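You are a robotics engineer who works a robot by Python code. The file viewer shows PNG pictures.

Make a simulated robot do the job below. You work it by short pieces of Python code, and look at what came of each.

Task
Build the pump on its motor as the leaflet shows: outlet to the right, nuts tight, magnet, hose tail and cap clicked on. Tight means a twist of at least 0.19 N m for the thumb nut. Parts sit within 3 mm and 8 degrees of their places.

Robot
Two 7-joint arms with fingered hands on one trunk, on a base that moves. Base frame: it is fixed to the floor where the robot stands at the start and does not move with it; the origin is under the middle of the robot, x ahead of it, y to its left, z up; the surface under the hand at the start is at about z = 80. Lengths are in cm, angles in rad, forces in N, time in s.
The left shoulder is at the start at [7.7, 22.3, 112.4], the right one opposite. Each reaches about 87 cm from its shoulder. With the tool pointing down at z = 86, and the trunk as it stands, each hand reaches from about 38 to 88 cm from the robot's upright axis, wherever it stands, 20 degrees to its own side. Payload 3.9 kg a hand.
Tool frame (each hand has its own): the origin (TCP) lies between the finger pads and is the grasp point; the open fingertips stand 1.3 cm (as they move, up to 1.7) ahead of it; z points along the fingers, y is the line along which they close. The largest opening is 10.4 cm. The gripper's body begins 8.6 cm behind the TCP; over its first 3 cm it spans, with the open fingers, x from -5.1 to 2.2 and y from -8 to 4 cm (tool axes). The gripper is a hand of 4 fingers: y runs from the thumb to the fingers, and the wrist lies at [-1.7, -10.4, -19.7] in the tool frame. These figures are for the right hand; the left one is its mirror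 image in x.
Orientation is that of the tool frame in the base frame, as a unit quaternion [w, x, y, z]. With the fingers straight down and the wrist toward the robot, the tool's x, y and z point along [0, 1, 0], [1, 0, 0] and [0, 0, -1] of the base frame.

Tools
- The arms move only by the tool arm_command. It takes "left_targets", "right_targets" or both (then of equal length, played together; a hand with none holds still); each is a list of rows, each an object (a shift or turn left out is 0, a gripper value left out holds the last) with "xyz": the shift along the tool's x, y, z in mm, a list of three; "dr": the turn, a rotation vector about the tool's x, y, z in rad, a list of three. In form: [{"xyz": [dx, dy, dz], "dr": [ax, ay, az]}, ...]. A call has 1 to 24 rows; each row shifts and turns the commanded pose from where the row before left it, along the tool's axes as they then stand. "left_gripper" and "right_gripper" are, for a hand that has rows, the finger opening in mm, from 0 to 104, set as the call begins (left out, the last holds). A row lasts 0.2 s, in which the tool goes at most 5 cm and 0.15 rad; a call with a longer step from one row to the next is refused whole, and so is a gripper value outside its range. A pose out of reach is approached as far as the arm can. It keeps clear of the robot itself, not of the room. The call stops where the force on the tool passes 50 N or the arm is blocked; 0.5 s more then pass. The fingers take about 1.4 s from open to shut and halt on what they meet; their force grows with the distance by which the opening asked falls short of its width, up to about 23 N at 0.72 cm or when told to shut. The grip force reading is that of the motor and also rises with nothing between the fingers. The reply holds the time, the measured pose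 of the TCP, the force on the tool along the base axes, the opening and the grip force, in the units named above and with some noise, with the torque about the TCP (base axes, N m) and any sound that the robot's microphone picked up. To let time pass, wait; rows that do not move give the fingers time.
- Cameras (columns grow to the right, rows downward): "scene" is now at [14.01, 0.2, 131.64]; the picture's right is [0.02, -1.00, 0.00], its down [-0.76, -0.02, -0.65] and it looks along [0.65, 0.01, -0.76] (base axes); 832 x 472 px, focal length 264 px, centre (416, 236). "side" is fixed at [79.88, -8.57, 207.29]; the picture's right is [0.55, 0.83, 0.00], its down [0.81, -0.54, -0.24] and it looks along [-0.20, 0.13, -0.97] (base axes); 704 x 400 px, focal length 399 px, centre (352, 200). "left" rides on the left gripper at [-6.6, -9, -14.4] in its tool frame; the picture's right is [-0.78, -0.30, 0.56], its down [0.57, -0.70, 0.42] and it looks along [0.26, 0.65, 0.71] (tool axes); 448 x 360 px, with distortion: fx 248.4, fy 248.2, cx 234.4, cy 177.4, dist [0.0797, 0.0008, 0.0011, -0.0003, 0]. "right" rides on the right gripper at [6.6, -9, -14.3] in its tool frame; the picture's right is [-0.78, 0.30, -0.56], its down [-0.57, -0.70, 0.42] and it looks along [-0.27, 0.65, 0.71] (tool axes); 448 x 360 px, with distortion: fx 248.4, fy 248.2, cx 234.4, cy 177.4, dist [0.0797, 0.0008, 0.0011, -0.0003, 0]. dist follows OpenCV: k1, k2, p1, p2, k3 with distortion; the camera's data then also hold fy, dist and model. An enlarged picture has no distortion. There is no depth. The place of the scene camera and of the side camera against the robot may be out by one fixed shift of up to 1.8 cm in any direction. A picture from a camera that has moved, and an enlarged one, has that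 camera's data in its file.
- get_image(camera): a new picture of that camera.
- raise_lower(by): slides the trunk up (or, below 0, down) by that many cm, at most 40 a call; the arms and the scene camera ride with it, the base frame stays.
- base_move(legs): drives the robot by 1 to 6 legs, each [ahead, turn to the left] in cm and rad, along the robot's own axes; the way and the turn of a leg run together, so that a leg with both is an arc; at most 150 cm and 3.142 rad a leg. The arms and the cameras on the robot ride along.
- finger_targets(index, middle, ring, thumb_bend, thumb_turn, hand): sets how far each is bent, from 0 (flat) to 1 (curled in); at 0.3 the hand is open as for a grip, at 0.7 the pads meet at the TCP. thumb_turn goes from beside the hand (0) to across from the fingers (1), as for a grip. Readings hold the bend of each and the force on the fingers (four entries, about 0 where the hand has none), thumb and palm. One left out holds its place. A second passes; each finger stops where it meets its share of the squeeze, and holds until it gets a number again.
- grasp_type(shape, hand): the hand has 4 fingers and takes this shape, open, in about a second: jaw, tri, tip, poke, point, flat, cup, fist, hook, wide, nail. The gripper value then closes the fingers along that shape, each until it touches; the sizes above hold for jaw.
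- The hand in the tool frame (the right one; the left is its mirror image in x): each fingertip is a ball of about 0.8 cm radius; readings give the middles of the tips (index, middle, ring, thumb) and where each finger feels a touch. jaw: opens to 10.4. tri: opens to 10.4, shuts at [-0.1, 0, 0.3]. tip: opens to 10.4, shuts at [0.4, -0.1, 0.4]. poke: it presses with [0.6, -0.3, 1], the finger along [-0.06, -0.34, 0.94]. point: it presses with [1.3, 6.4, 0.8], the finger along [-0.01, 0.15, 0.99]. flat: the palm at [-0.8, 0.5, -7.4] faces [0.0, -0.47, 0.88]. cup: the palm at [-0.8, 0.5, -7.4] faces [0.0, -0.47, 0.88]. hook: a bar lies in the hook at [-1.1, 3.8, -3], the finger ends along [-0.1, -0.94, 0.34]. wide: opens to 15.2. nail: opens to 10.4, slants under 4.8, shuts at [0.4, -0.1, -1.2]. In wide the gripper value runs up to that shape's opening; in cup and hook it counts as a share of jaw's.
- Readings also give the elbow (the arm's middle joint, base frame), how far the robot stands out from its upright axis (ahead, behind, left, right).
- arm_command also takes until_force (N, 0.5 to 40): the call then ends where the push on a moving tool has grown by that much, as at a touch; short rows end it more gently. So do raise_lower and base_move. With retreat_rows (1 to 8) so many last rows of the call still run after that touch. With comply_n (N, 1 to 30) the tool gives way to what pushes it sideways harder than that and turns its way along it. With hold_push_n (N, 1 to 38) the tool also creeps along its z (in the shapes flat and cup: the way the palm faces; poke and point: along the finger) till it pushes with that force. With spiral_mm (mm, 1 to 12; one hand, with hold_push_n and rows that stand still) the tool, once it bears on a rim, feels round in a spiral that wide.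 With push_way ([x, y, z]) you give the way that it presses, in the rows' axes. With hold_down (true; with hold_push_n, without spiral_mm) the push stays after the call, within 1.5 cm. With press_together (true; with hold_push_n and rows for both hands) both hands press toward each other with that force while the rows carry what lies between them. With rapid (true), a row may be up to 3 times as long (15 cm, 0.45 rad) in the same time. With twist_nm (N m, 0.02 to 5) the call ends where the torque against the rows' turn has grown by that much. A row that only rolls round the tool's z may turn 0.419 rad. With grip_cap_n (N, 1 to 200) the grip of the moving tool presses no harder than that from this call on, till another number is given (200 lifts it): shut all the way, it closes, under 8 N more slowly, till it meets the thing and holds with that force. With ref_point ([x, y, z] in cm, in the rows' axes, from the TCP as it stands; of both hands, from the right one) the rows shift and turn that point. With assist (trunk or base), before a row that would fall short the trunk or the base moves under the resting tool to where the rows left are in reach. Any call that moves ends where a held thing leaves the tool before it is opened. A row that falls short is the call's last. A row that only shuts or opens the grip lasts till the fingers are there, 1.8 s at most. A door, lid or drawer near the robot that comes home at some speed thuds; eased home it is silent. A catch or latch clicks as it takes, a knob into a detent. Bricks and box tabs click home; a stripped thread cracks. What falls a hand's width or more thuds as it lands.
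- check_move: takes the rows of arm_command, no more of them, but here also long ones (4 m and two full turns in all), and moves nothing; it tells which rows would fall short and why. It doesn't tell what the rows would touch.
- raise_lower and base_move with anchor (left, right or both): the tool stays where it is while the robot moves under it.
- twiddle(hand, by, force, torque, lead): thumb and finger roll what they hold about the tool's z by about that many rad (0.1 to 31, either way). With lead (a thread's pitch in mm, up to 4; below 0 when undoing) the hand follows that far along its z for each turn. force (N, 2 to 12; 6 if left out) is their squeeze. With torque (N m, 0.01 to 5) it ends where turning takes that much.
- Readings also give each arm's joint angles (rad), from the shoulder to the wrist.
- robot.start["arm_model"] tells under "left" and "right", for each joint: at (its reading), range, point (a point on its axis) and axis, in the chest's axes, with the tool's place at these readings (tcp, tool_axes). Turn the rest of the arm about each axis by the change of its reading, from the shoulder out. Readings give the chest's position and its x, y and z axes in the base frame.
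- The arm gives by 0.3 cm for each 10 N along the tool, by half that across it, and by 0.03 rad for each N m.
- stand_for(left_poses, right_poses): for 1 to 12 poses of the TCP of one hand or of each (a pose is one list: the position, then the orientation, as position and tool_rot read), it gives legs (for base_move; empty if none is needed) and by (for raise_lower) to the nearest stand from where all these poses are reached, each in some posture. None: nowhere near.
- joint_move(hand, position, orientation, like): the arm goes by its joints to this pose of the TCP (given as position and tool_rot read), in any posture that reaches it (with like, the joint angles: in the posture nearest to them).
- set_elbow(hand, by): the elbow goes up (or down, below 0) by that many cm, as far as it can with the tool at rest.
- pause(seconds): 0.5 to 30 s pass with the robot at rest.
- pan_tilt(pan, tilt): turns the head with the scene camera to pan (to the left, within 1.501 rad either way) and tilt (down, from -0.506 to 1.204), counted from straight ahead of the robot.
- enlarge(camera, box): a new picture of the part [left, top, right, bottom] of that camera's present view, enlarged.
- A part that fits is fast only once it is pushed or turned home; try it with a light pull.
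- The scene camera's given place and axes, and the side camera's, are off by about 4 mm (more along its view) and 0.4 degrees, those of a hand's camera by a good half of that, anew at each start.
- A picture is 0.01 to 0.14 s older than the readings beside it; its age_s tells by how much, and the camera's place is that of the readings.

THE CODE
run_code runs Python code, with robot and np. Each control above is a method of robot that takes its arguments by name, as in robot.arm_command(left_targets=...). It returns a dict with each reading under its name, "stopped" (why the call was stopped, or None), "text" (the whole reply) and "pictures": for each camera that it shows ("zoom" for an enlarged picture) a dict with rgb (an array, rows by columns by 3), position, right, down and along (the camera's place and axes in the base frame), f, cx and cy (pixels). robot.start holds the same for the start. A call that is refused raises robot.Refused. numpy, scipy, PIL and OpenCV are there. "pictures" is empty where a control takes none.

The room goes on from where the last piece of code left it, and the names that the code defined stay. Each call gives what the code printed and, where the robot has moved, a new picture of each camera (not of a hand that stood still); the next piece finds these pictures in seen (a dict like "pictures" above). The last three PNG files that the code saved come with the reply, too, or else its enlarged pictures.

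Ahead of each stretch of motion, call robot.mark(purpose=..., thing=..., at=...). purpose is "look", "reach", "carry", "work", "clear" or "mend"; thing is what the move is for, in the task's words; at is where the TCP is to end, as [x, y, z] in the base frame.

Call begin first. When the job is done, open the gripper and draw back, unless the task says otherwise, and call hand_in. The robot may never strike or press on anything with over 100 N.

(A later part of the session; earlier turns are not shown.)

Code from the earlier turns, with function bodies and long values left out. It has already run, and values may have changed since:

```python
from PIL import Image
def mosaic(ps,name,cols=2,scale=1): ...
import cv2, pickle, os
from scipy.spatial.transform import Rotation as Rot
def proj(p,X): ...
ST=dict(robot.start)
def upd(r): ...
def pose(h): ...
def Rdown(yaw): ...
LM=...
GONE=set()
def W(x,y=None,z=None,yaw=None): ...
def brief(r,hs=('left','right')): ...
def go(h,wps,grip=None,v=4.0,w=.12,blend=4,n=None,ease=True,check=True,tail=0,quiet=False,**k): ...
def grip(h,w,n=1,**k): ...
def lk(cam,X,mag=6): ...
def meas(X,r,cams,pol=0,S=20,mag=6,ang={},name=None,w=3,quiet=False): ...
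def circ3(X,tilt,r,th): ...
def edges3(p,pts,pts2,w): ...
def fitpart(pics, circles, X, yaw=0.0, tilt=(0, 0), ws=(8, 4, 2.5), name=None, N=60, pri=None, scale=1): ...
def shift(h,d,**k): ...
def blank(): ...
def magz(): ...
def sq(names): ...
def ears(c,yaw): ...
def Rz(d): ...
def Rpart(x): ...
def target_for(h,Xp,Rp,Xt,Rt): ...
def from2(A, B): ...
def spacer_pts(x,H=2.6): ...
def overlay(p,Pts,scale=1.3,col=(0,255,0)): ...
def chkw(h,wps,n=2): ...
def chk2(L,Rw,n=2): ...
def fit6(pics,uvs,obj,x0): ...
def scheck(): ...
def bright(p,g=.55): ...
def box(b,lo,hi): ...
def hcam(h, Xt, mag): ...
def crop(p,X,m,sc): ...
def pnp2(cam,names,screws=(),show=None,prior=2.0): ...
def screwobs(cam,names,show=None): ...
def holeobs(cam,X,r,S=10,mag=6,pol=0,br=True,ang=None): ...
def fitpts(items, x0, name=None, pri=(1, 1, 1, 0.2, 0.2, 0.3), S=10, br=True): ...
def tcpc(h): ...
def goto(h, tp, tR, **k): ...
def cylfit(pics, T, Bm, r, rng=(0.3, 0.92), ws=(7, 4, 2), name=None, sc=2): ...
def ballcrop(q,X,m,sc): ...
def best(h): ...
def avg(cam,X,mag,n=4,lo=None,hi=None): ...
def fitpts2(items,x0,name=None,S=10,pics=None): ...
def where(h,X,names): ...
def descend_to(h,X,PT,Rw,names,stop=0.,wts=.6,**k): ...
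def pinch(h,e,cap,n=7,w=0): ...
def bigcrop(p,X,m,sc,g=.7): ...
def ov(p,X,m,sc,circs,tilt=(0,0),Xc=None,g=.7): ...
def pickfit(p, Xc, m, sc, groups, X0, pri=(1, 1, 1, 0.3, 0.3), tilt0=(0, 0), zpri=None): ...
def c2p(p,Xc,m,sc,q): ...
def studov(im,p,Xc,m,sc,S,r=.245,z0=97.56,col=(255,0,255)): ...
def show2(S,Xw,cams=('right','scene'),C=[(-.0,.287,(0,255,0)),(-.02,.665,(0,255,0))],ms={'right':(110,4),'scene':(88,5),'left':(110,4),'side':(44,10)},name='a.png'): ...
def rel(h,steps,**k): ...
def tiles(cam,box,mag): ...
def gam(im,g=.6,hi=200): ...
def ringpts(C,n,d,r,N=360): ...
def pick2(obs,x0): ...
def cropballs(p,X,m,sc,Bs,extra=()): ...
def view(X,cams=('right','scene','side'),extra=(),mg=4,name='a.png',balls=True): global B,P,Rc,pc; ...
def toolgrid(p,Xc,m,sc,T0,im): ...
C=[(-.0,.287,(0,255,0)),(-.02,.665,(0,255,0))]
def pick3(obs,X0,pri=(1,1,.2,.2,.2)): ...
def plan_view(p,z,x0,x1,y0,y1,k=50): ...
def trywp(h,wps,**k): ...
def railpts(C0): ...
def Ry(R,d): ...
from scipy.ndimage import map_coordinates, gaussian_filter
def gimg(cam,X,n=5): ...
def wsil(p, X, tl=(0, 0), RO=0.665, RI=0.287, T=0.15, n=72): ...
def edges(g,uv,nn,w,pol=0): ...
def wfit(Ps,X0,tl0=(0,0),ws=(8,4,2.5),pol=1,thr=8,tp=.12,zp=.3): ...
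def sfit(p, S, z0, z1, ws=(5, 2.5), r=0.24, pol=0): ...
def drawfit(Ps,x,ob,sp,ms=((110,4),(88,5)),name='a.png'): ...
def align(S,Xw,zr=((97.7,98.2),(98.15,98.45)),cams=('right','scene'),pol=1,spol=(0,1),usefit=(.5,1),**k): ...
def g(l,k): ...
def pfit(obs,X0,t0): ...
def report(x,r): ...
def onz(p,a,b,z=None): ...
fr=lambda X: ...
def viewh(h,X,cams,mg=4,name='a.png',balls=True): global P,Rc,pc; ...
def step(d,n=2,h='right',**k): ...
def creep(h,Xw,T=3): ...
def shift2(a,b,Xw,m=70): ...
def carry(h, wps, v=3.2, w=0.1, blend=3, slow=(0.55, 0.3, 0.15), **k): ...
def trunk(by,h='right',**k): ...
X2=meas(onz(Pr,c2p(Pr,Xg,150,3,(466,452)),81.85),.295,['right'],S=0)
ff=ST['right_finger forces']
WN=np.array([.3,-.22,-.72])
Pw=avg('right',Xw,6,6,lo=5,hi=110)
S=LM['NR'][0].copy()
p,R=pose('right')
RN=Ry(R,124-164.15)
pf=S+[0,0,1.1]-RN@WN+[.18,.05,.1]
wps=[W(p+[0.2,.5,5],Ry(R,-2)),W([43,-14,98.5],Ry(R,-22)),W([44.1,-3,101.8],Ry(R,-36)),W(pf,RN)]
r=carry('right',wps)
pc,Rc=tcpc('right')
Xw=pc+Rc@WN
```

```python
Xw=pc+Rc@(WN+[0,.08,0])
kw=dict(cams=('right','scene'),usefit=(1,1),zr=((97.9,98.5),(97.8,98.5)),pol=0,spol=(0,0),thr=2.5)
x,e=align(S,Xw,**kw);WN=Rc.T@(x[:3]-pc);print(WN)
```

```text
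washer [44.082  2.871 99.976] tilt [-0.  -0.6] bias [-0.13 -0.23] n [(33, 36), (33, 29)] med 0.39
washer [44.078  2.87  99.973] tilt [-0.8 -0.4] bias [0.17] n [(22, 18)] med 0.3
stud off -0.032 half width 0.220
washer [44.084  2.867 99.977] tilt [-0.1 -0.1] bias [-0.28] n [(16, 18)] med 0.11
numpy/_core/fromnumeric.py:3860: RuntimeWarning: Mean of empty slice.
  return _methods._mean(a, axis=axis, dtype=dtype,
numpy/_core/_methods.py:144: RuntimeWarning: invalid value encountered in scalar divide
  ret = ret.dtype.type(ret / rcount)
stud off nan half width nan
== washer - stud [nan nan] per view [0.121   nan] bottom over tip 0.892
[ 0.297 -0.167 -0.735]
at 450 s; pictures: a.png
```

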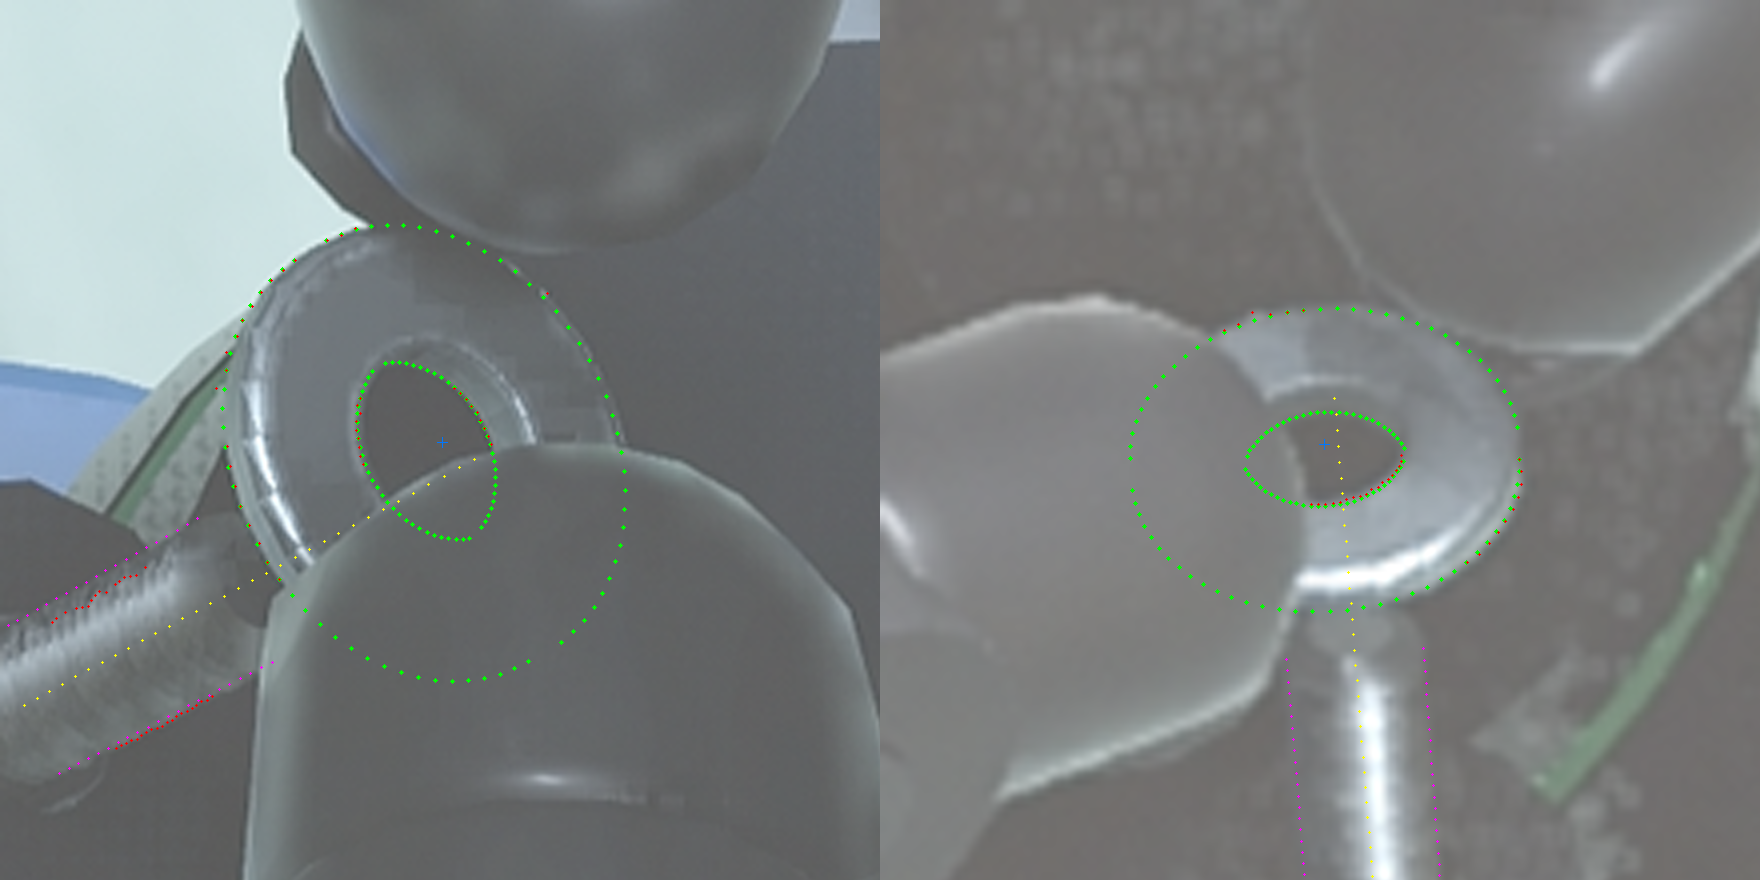

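```python
_sfit=sfit
def sfit(p,S,z0,z1,**k):
    with np.errstate(all='ignore'):
        import warnings
        with warnings.catch_warnings():
            warnings.simplefilter('ignore');n,o,pts=_sfit(p,S,z0,z1,**k)
    return n,(0. if not np.isfinite(o) else o),pts
kw['usefit']=(0,0)
d=np.array([.09,-.043,-.71]);r=rel('right',[d*[.6,.6,.4],d*[.4,.4,.35],d*[0,0,.17],d*[0,0,.08],[0,0,0]],quiet=True);print(r['stopped'],ST['right_finger forces'],r.get('right_touch'))
pnp2('right',['NL','FL','FR']);pc,Rc=tcpc('right');Xw=pc+Rc@WN;print(Xw-S)
x,e=align(S,Xw,**kw)
P=show2(S,x[:3],name='b.png')
```

```text
None [3.2, 0.0, 0.0, 0.1, 3.2, 0.0] [[0.36, 0.61, -0.49], None, None, [0.19, -0.67, -0.5]]
pnp ['FR'] d [-0.041 -0.051  0.035] [ 0.1 -0.1  0. ] res sig 0.02
[0.075 0.106 0.283]
washer [44.24   2.86  99.301] tilt [-0.3  3.1] bias [-0.06 -0.29] n [(32, 35), (42, 30)] med 1.01
washer [44.238  2.864 99.302] tilt [-1.5  0.4] bias [0.] n [(14, 20)] med 0.38
stud off -0.021 half width 0.207
washer [44.254  2.841 99.309] tilt [1.1 3.9] bias [0.24] n [(26, 18)] med 0.59
stud off nan half width nan
== washer - stud [0.072 0.011] per view [-0.072  0.003] bottom over tip 0.216
at 451 s; pictures: scene, right, side, a.png, b.png
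```

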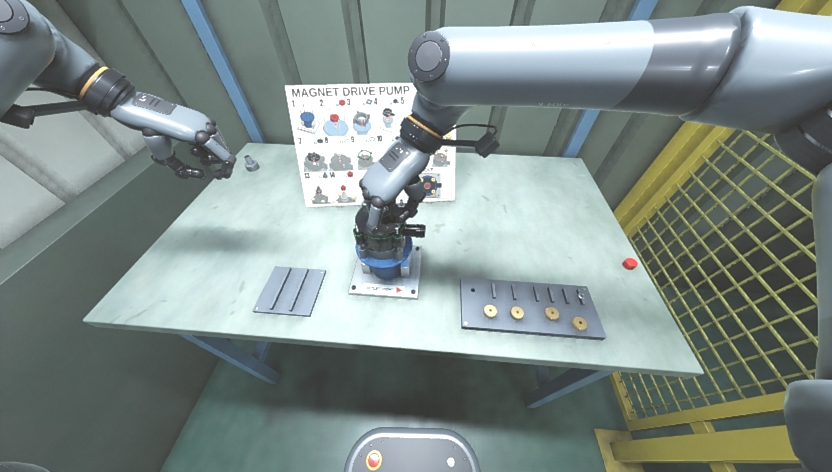

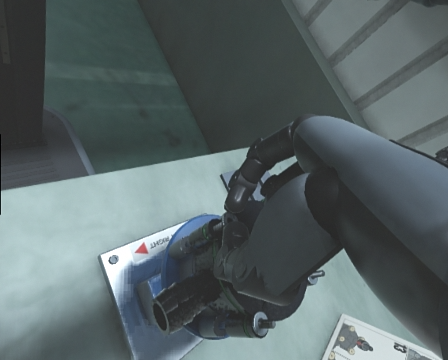

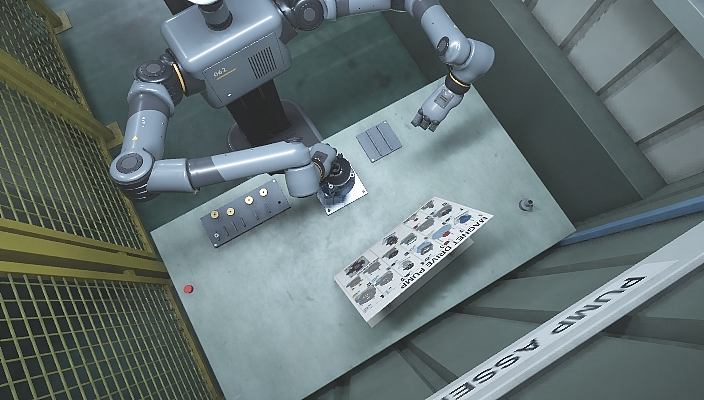

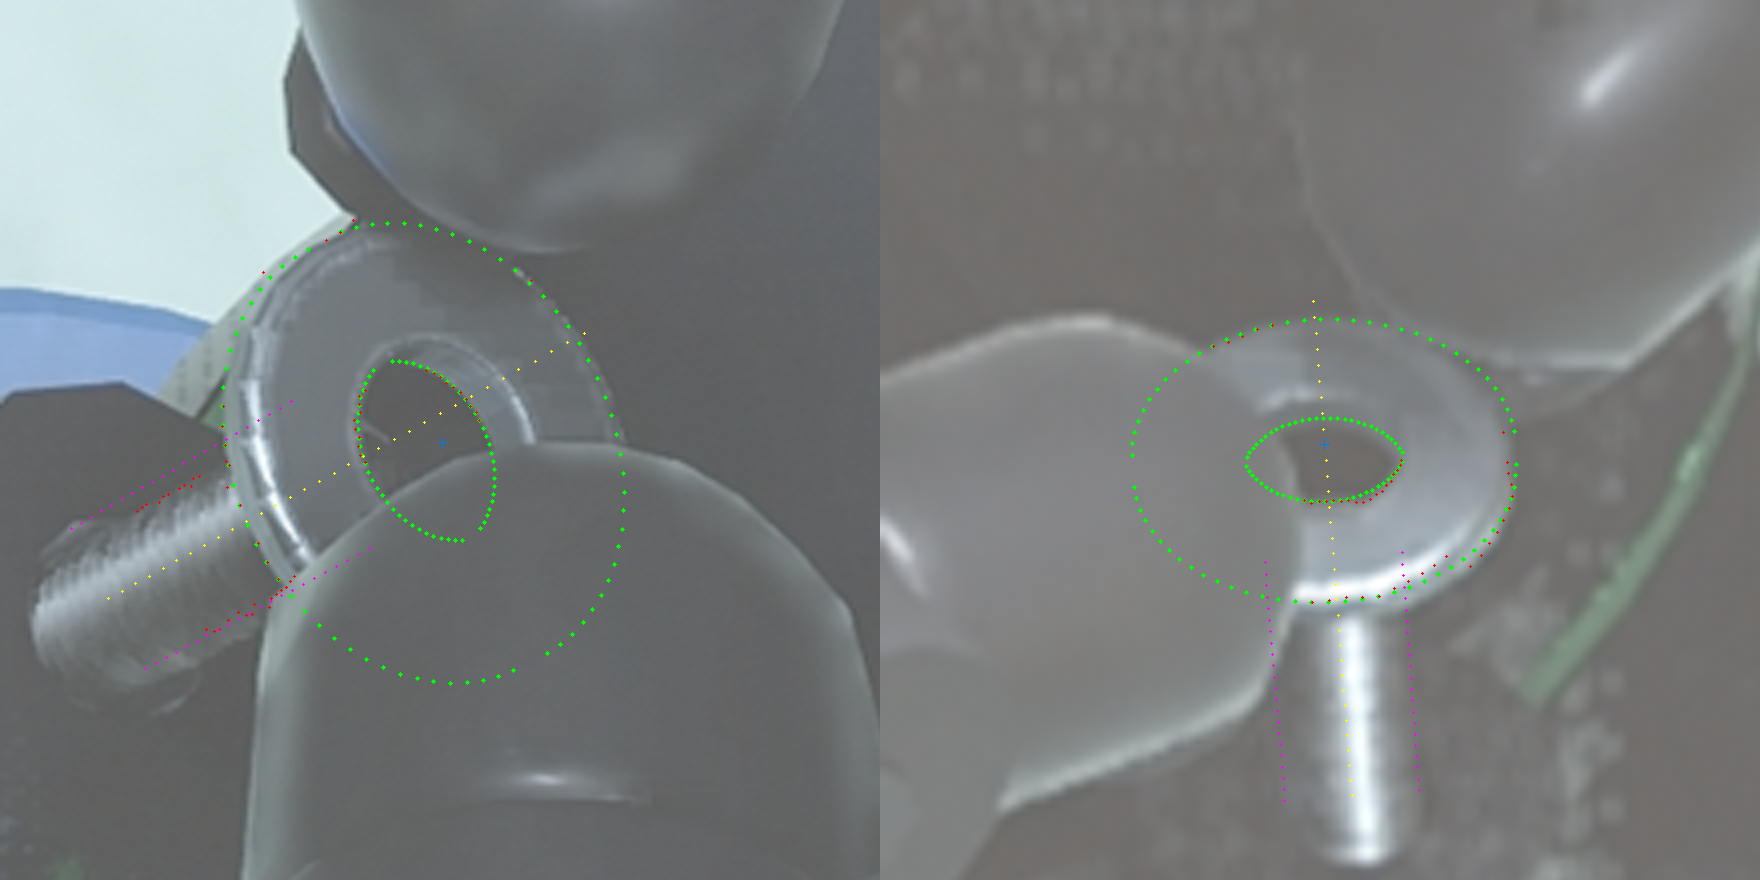

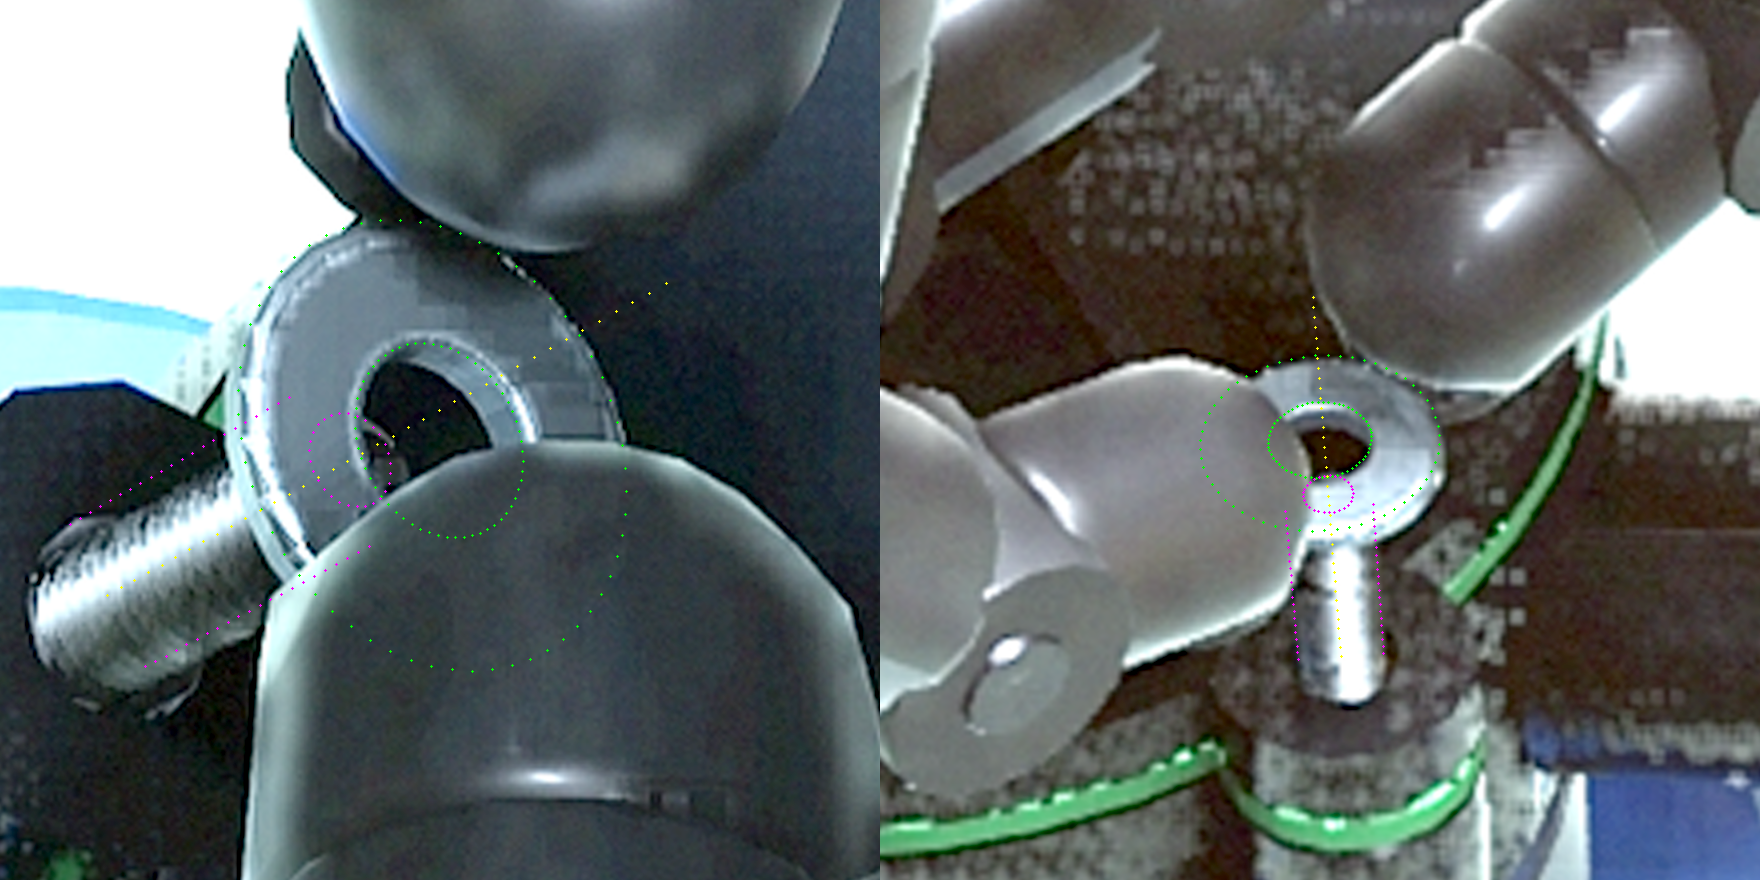

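```python
def sprof(p,S,z0,z1):
    d=S-p['position'];n=np.array([-d[1],d[0],0]);n/=np.linalg.norm(n);o=np.arange(-.45,.451,.005);zs=np.arange(z0,z1,.02)
    Q=np.array([S[0],S[1],0])+o[None,:,None]*n+zs[:,None,None]*np.array([0,0,1.]);uv=proj(p,Q.reshape(-1,3))
    return n,o,map_coordinates(p['raw'].mean(2),[uv[:,1],uv[:,0]],order=1).reshape(len(zs),-1).mean(0)
def plotprof(L,name='c.png'):
    im=np.full((420*len(L),940,3),255,np.uint8)
    for j,(o,g,wv) in enumerate(L):
        g=np.log(np.maximum(g-g.min()+3,1));g=(g-g.min())/(g.max()-g.min())
        for t in np.arange(-.4,.41,.1): cv2.line(im,(int(470+1000*t),420*j),(int(470+1000*t),420*j+400),(220,220,220),1);cv2.putText(im,'%.1f'%t,(int(455+1000*t),420*j+415),0,.45,(0,0,0),1)
        for t in(wv-.24,wv+.24): cv2.line(im,(int(470+1000*t),420*j),(int(470+1000*t),420*j+400),(0,160,0),1)
        cv2.polylines(im,[np.c_[470+1000*o,420*j+395-380*g].astype(np.int32)],False,(0,0,255),1)
    Image.fromarray(im).save(name)
Ps=[gimg(c,x[:3],8) for c in ('right','scene')];L=[]
for p,zr in zip(Ps,((97.75,98.15),(97.7,98.2))):
    x1,o1=wfit([p],x[:3],(0,0),ws=(3,2),pol=0,thr=2.5,tp=.005,zp=.05)
    n,o,g=sprof(p,S,*zr);L.append((o,g,n@(x1[:3]-S)));print(n,L[-1][2])
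plotprof(L)
```

```text
washer [44.238  2.876 99.29 ] tilt [-0.1 -1.5] bias [-0.16] n [(32, 33)] med 0.61
[-1.    -0.006  0.   ] -0.07234365042044581
washer [44.226  2.864 99.292] tilt [ 0. -0.] bias [0.07] n [(32, 24)] med 0.71
[-0.122  0.993  0.   ] 0.028989754795906524
at 451 s; pictures: c.png
```

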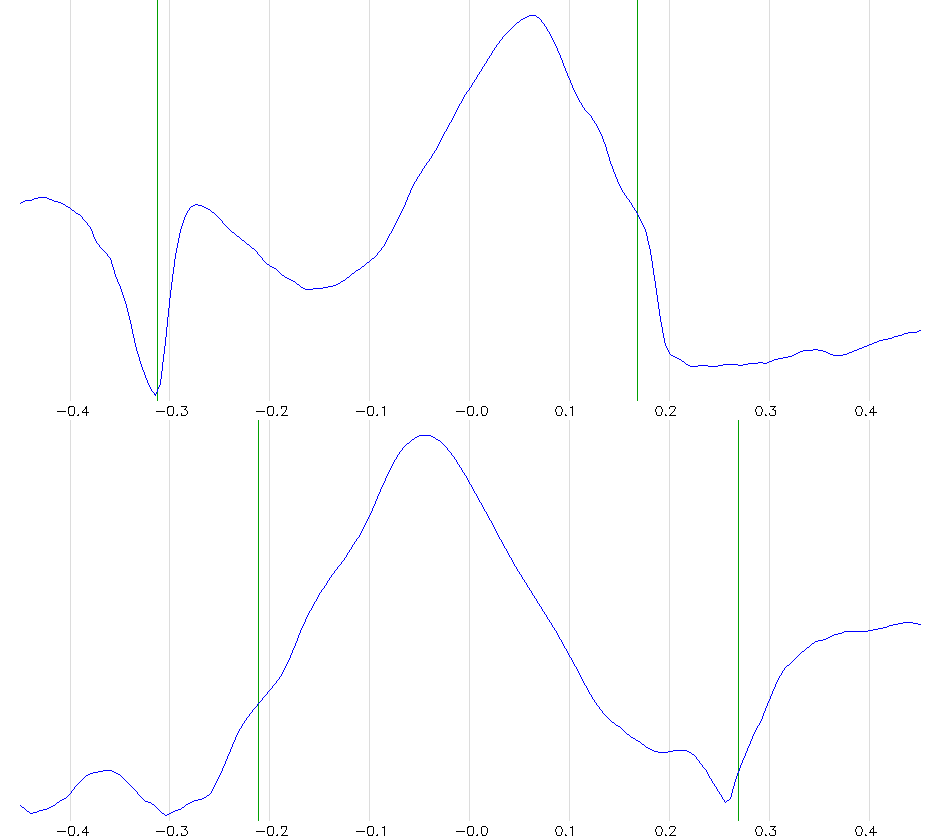

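```python
trunk(-.34,'right')
pc,Rc=tcpc('right');Xw=np.array([S[0]+.04,S[1]+.02,x[2]-.34]);pnp2('scene',['NL','n1','n2'])
P=show2(S,Xw,name='b.png')
```

```text
t 451.2 None moved [-0.16 -0.12 -0.39] F [0.3, 0.2, -0.8] w 0.78 [3.2, 0.1, 0.0, 0.1, 3.2, 0.0] [[0.26, 0.58, -0.47], None, None, [0.18, -0.67, -0.53]] [-0.05, 0.02, 112.22]
pnp ['NL', 'n1', 'n2'] d [-0.006  0.022  0.01 ] [ 0.2  0.1 -0.3] res sig 2.31
at 451 s; pictures: scene, right, left, side, b.png
```

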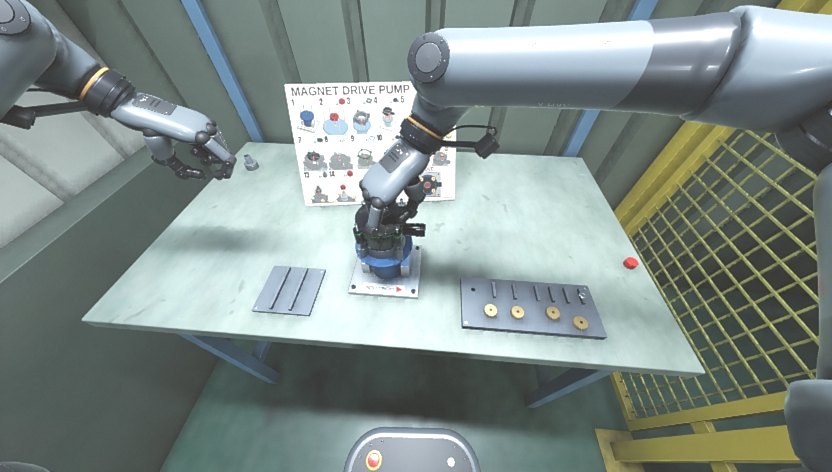

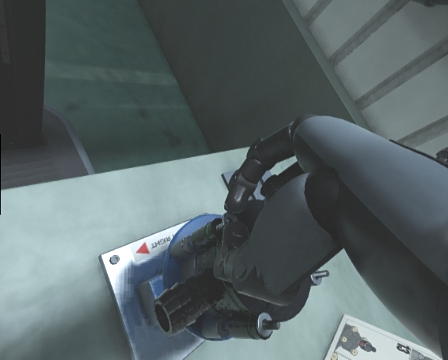

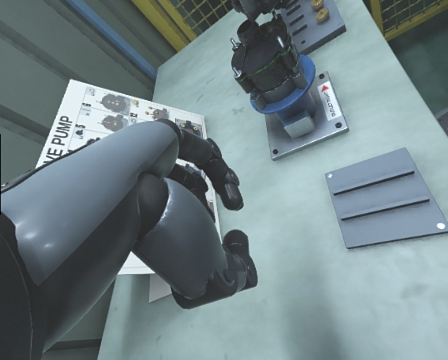

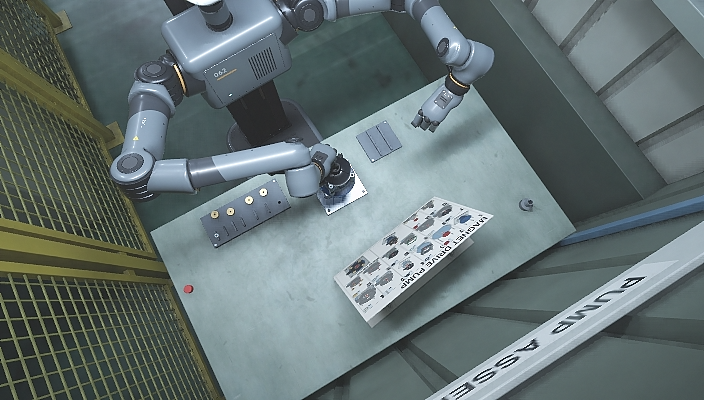

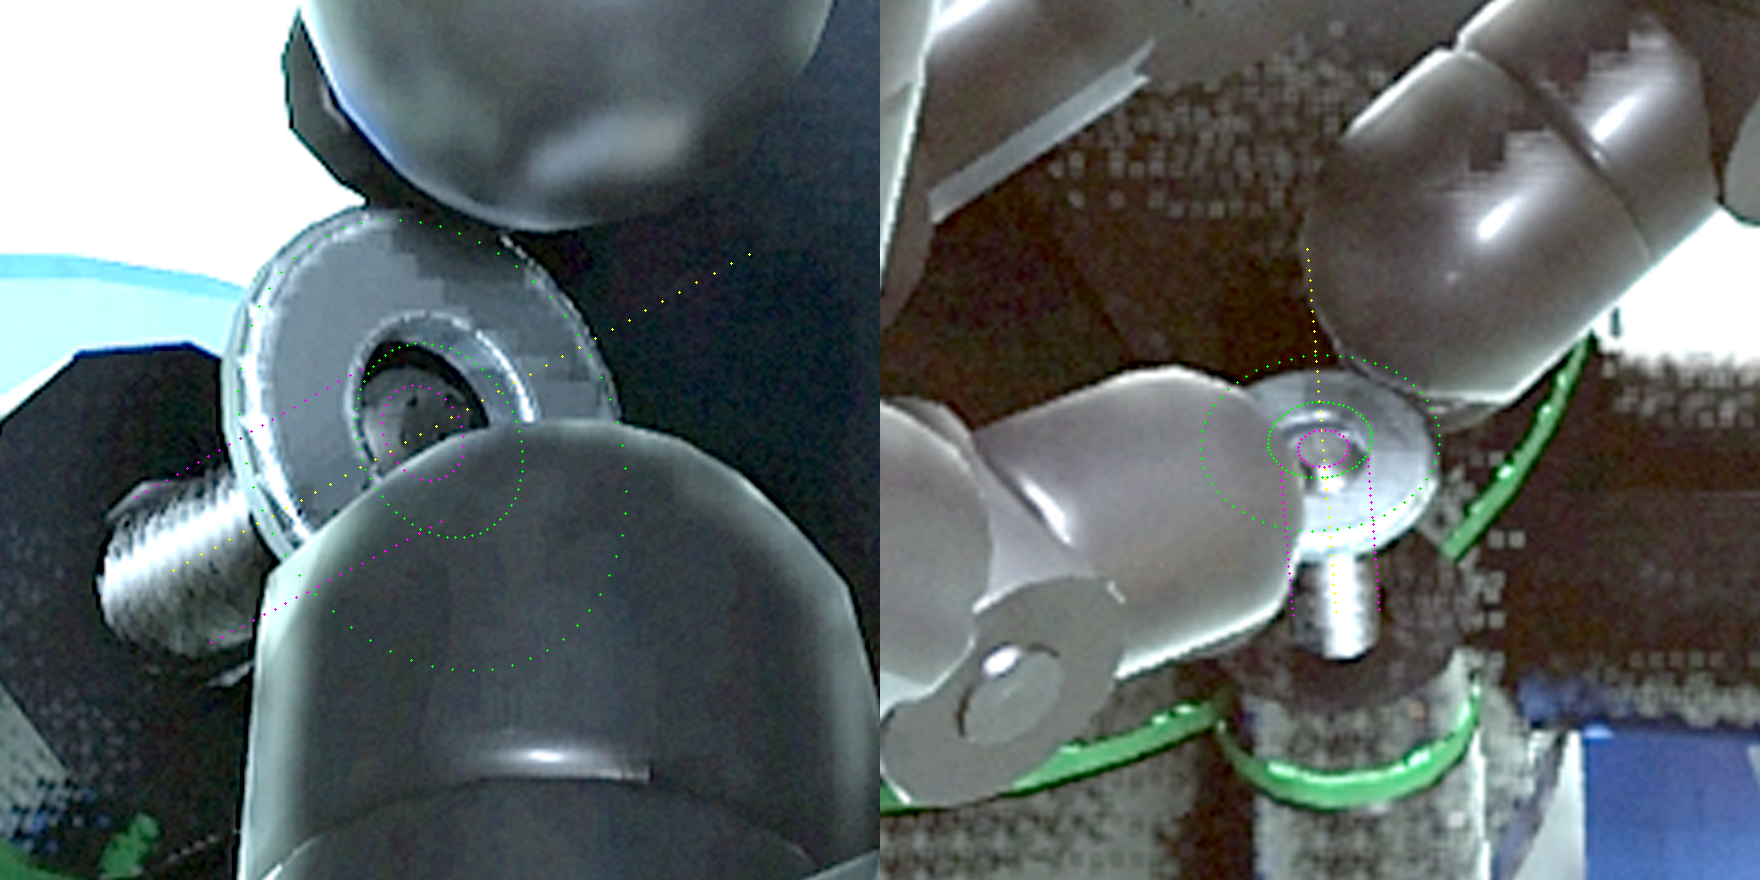

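```python
trunk(-.38,'right')
Xw=np.array([S[0],S[1],x[2]-.72]);pnp2('scene',['NL','n1','n2'])
P=show2(S,Xw,name='b.png')
```

```text
t 452.4 the held thing left the tool; the commanded pose is now the measured one moved [ 0.08  0.03 -0.26] F [0.2, 0.7, 0.5] w 0.33 [0.5, 0.0, 0.0, 0.0, 0.9, 0.1] [[0.42, 0.1, -0.6], None, None, [0.27, -0.22, -0.88]] [-0.12, 0.02, 111.74]
pnp ['NL', 'n1', 'n2'] d [-0.01   0.01   0.006] [ 0.2  0.1 -0.4] res sig 2.14
at 452 s; pictures: scene, right, left, side, b.png
```

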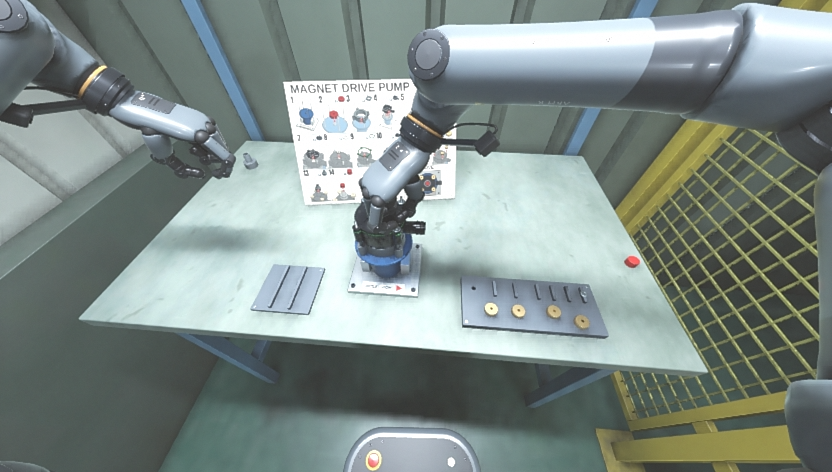

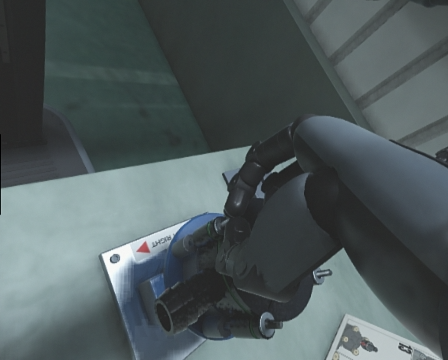

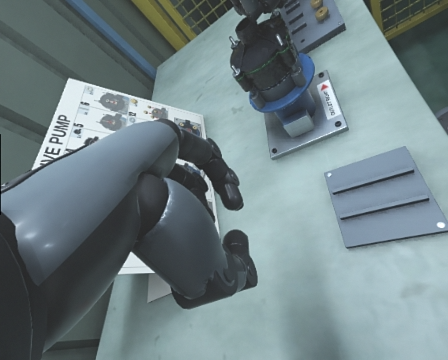

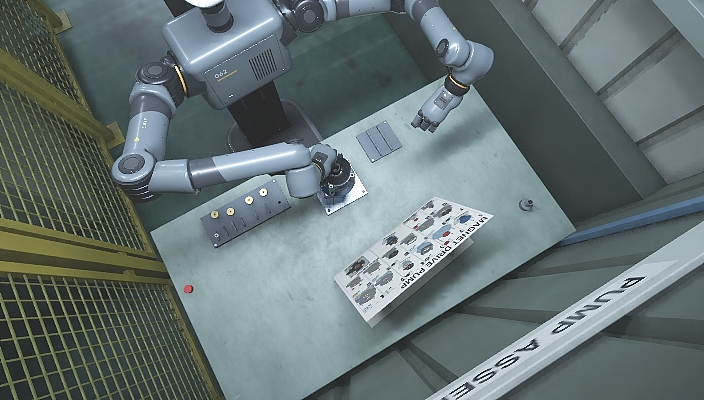

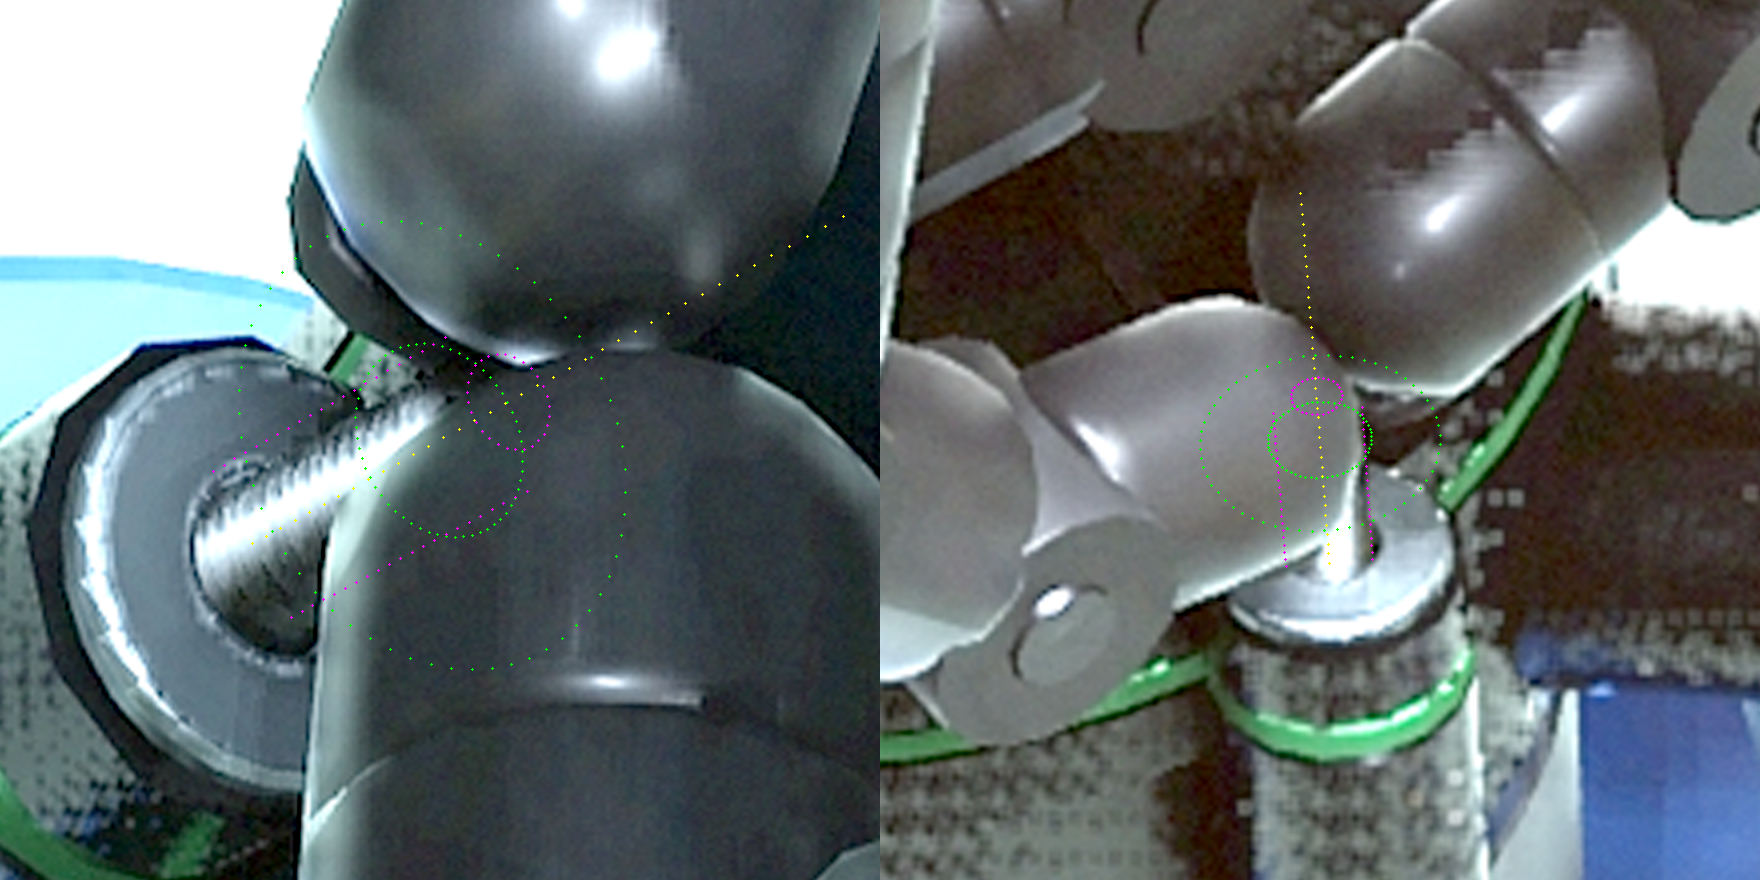

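```python
robot.mark(purpose='clear',thing='steel washer',at=[44.3,3.0,101.5])
r=rel('right',[[0,0,0],[0,0,.4],[0,0,1.2],[0,0,1.2]],grip=13.5,quiet=True)
X4=LM['s4'][0].copy();RT=Rdown(164)@Rot.from_rotvec([-.008,0,0]).as_matrix()
pt=X4-RT@np.array([.3,-.2,-.75])+[.18,.2,.07]
robot.mark(purpose='reach',thing='steel washer',at=pt.round(1).tolist())
p,R=pose('right')
wps=[W(p+[-.2,-2,1.2],Ry(R,2)),W([42.5,-17,98.5],Rdown(143)),W(pt+[0,.5,5],Rdown(162)),W(pt+[0,0,.75],RT)]
r=go('right',wps,v=4.2,blend=3,tail=1)
a_,b_=where('right',X4,['n4','n3','s4']);viewh('right',X4,('right',),balls=True)
```

```text
t 457.6 stopped None ["right joints allow a turn about the tool's z of: [2.094, -1.047]"] chest [-0.11, 0.01, 111.73]
right [ 40.62 -34.04  82.75] yaw 163.99 z-ax [-0.006  0.005] F [-0.4, -1.0, 0.5] M [0.0, 0.03, 0.0] w 1.24 gf 0.1 [0.1, 0.0, 0.0, 0.0, 0.1, 0.1]
   tips [[0.76, 1.28, -1.17], [-1.05, -0.39, -4.61], [-3.05, -0.68, -5.47], [0.07, -1.56, -1.34]] bend [0.73, 0.93, 0.95, 0.5, 1.0] q [1.33, 1.49, -1.58, 1.9, 2.16, -1.61, -2.3] []
pnp ['s4'] d [-0.012 -0.187  0.026] [ 0.3 -0.   0. ] res sig 0.05
in tool: cam [ 0.289 -0.381 -0.085] read [ 0.438 -0.287  0.01 ]
at 458 s; pictures: scene, right, side, a.png
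```

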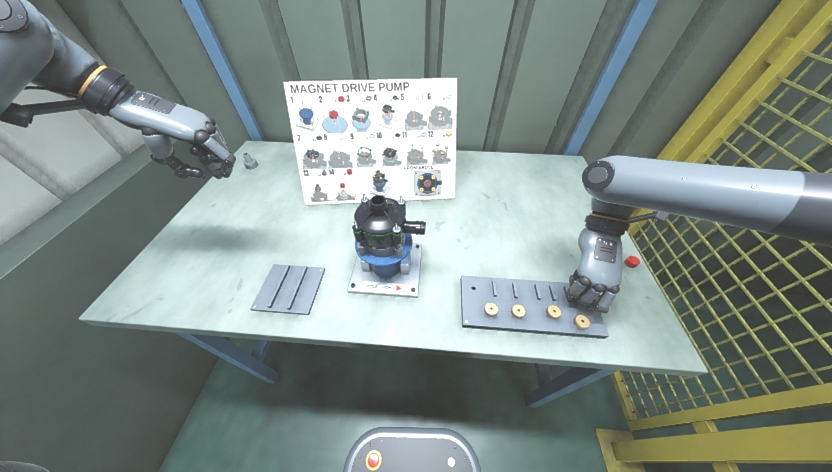

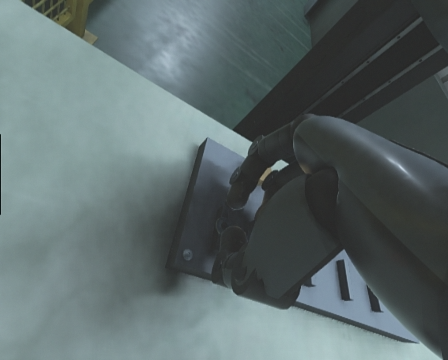

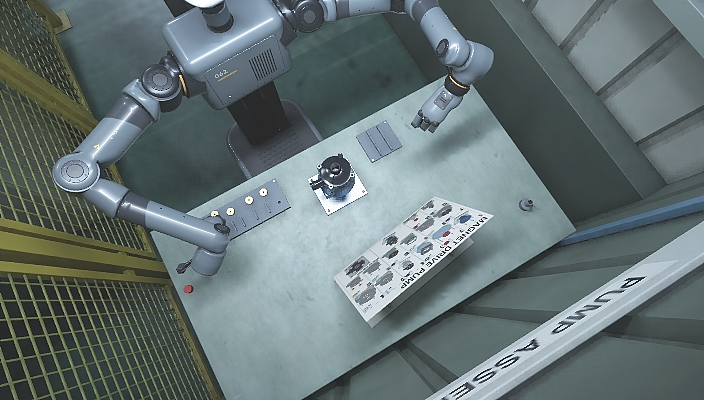

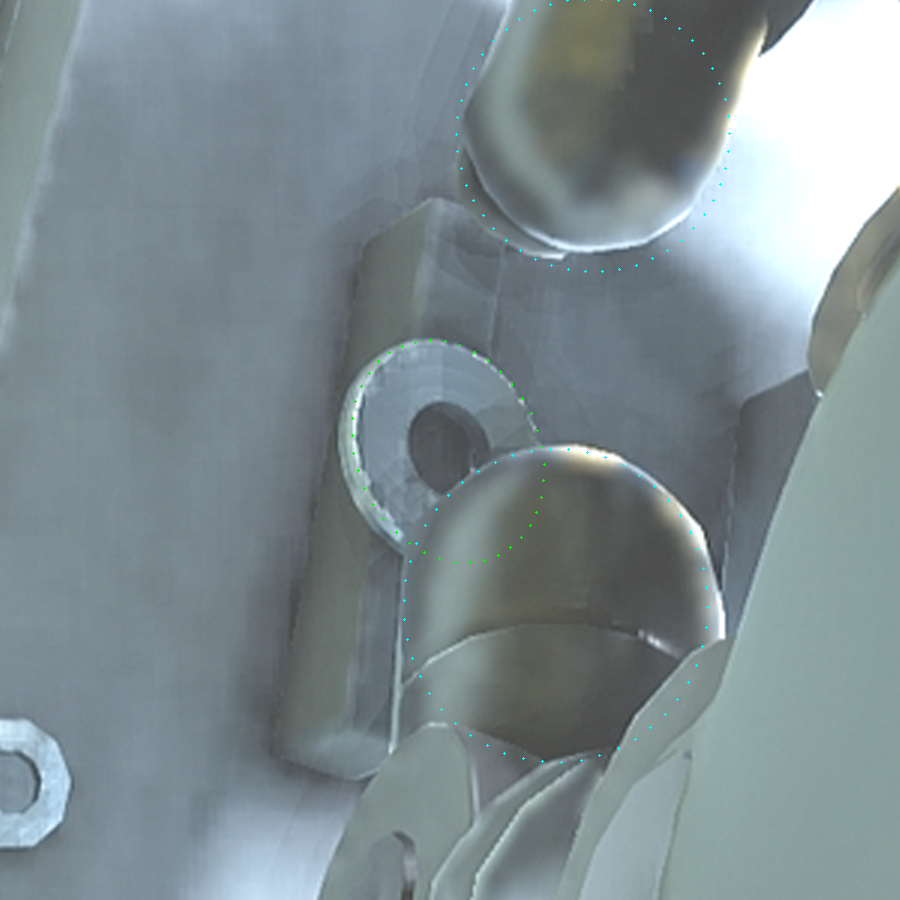

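```python
p,R=pose('right');e=R@np.array([-.02,-.18,.68])
r=rel('right',[e*[.8,.8,.4],e*[.2,.2,.35],e*[0,0,.25],[0,0,-.07],[0,0,0]])
a_,b_=where('right',X4,['s4']);viewh('right',X4,('right',),balls=False)
```

```text
t 458.7 stopped None ["right joints allow a turn about the tool's z of: [2.094, -1.047]"] chest [-0.13, 0.03, 111.73]
right [ 40.9  -34.11  81.94] yaw 163.99 z-ax [-0.006  0.005] F [0.5, 0.1, 2.3] M [-0.05, -0.02, 0.0] w 1.31 gf 0.1 [0.1, 0.1, 0.0, 0.1, 2.8, 0.0]
   tips [[0.76, 1.28, -1.17], [-1.05, -0.39, -4.61], [-3.05, -0.68, -5.47], [0.15, -1.51, -1.31]] bend [0.73, 0.93, 0.95, 0.5, 1.0] q [1.32, 1.48, -1.58, 1.88, 2.15, -1.6, -2.3] [('right_touch', [None, None, None, [0.54, -0.96, -0.43]])]
pnp ['s4'] d [-0.145 -0.197  0.022] [ 0.3 -0.2  0. ] res sig 0.05
in tool: cam [ 0.348 -0.167 -0.653] read [ 0.446  0.008 -0.798]
at 459 s; pictures: scene, right, side, a.png
```

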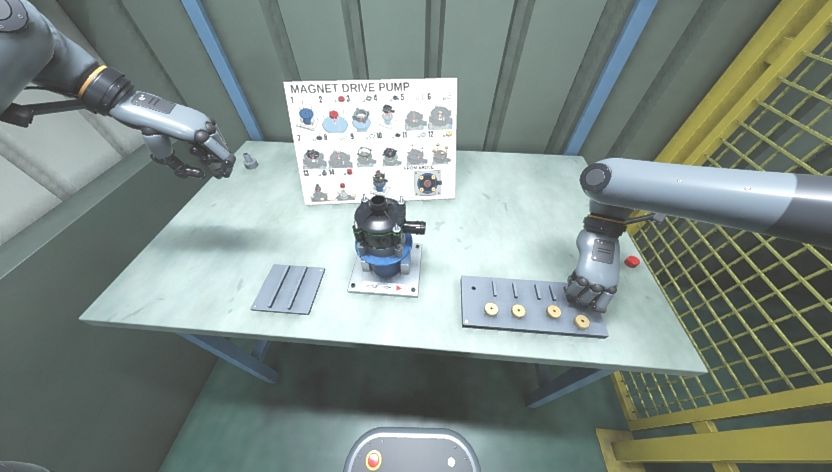

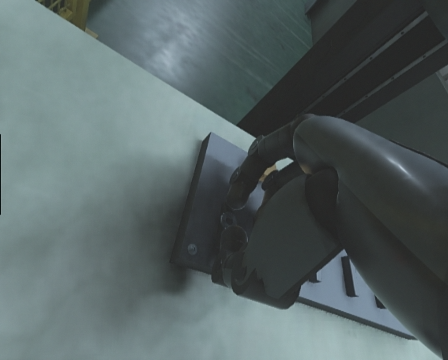

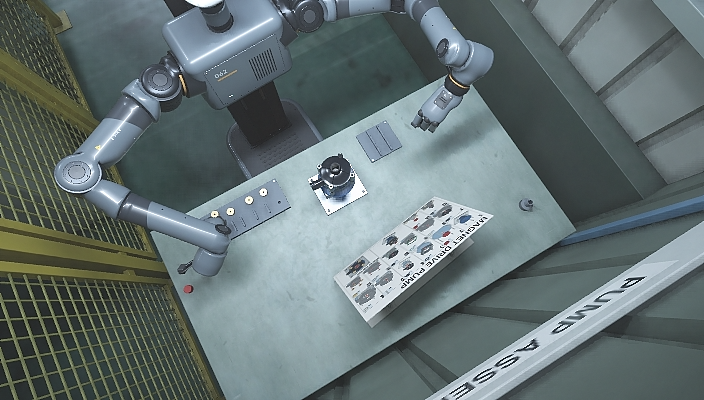

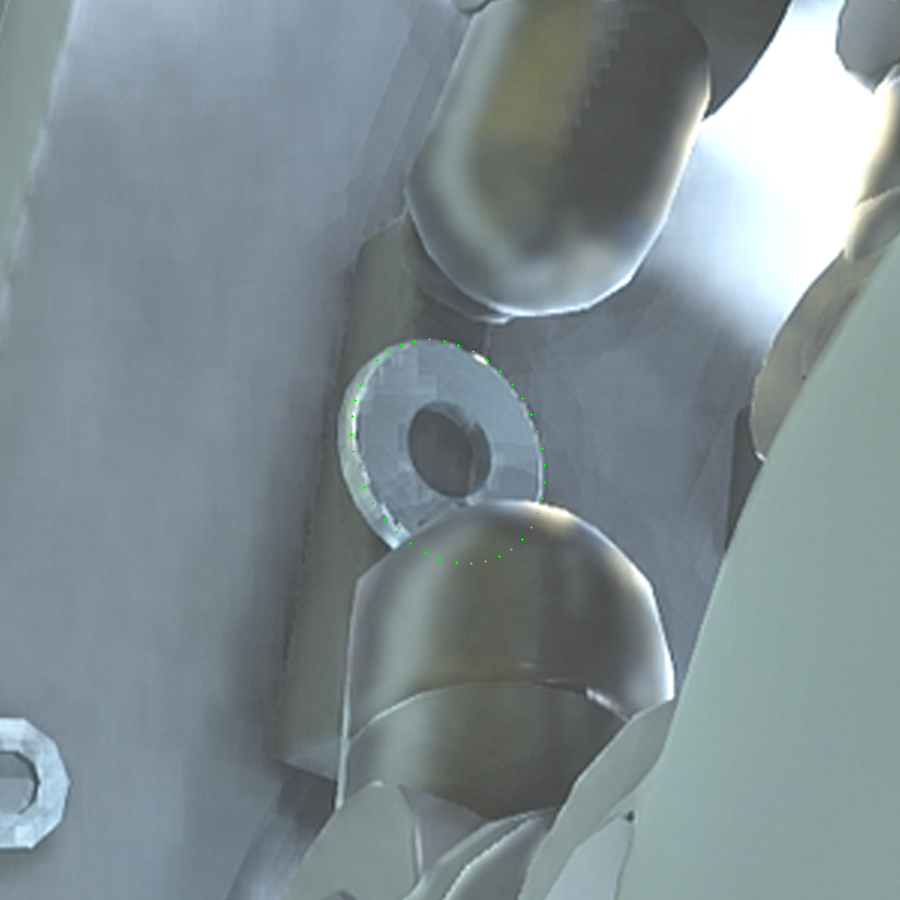

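```python
r=upd(robot.arm_command(right_targets=[{'xyz':[.6,0,.55],'dr':[.02,0,0]},{'xyz':[0,0,0]}]));brief(r,['right'])
ff=ST['right_finger forces']
if ff[0]>.5 and ff[4]>.8:
    r=grip('right',4,n=3,grip_cap_n=4)
viewh('right',X4,('right',),balls=False)
```

```text
t 459.2 stopped None ["right joints allow a turn about the tool's z of: [2.094, -1.222]"] chest [-0.14, 0.02, 111.73]
right [ 40.88 -34.09  81.93] yaw 164.15 z-ax [0.01  0.003] F [0.4, -0.5, 3.9] M [-0.05, -0.02, -0.02] w 1.31 gf 0.1 [0.7, 0.0, 0.0, 0.0, 2.3, 0.1]
   tips [[0.76, 1.28, -1.17], [-1.05, -0.39, -4.61], [-3.05, -0.68, -5.47], [0.15, -1.51, -1.31]] bend [0.73, 0.93, 0.95, 0.5, 1.0] q [1.32, 1.48, -1.58, 1.9, 2.14, -1.58, -2.3] [('right_touch', [[0.8, 1.42, -0.43], None, None, [0.67, -0.94, -0.4]])]
t 460.2 stopped None ["right joints allow a turn about the tool's z of: [2.094, -1.222]"] chest [-0.14, 0.03, 111.73]
right [ 40.89 -34.04  81.97] yaw 163.99 z-ax [0.009 0.004] F [-0.4, 0.0, 3.0] M [0.0, 0.02, 0.01] w 1.0 gf 4.5 [4.1, 0.1, 0.0, 0.1, 4.3, 0.0]
   tips [[0.82, 1.11, -1.21], [-1.1, -0.39, -5.18], [-3.04, -0.75, -6.06], [-0.05, -1.21, -1.32]] bend [0.74, 0.97, 0.99, 0.5, 1.0] q [1.32, 1.48, -1.58, 1.9, 2.14, -1.58, -2.3] [('right_mean force', [0.55, -0.34, 2.48]), ('right_touch', [[0.79, 0.84, -0.5], None, None, [0.4, -0.7, -0.5]])]
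at 460 s; pictures: scene, right, side, a.png
```

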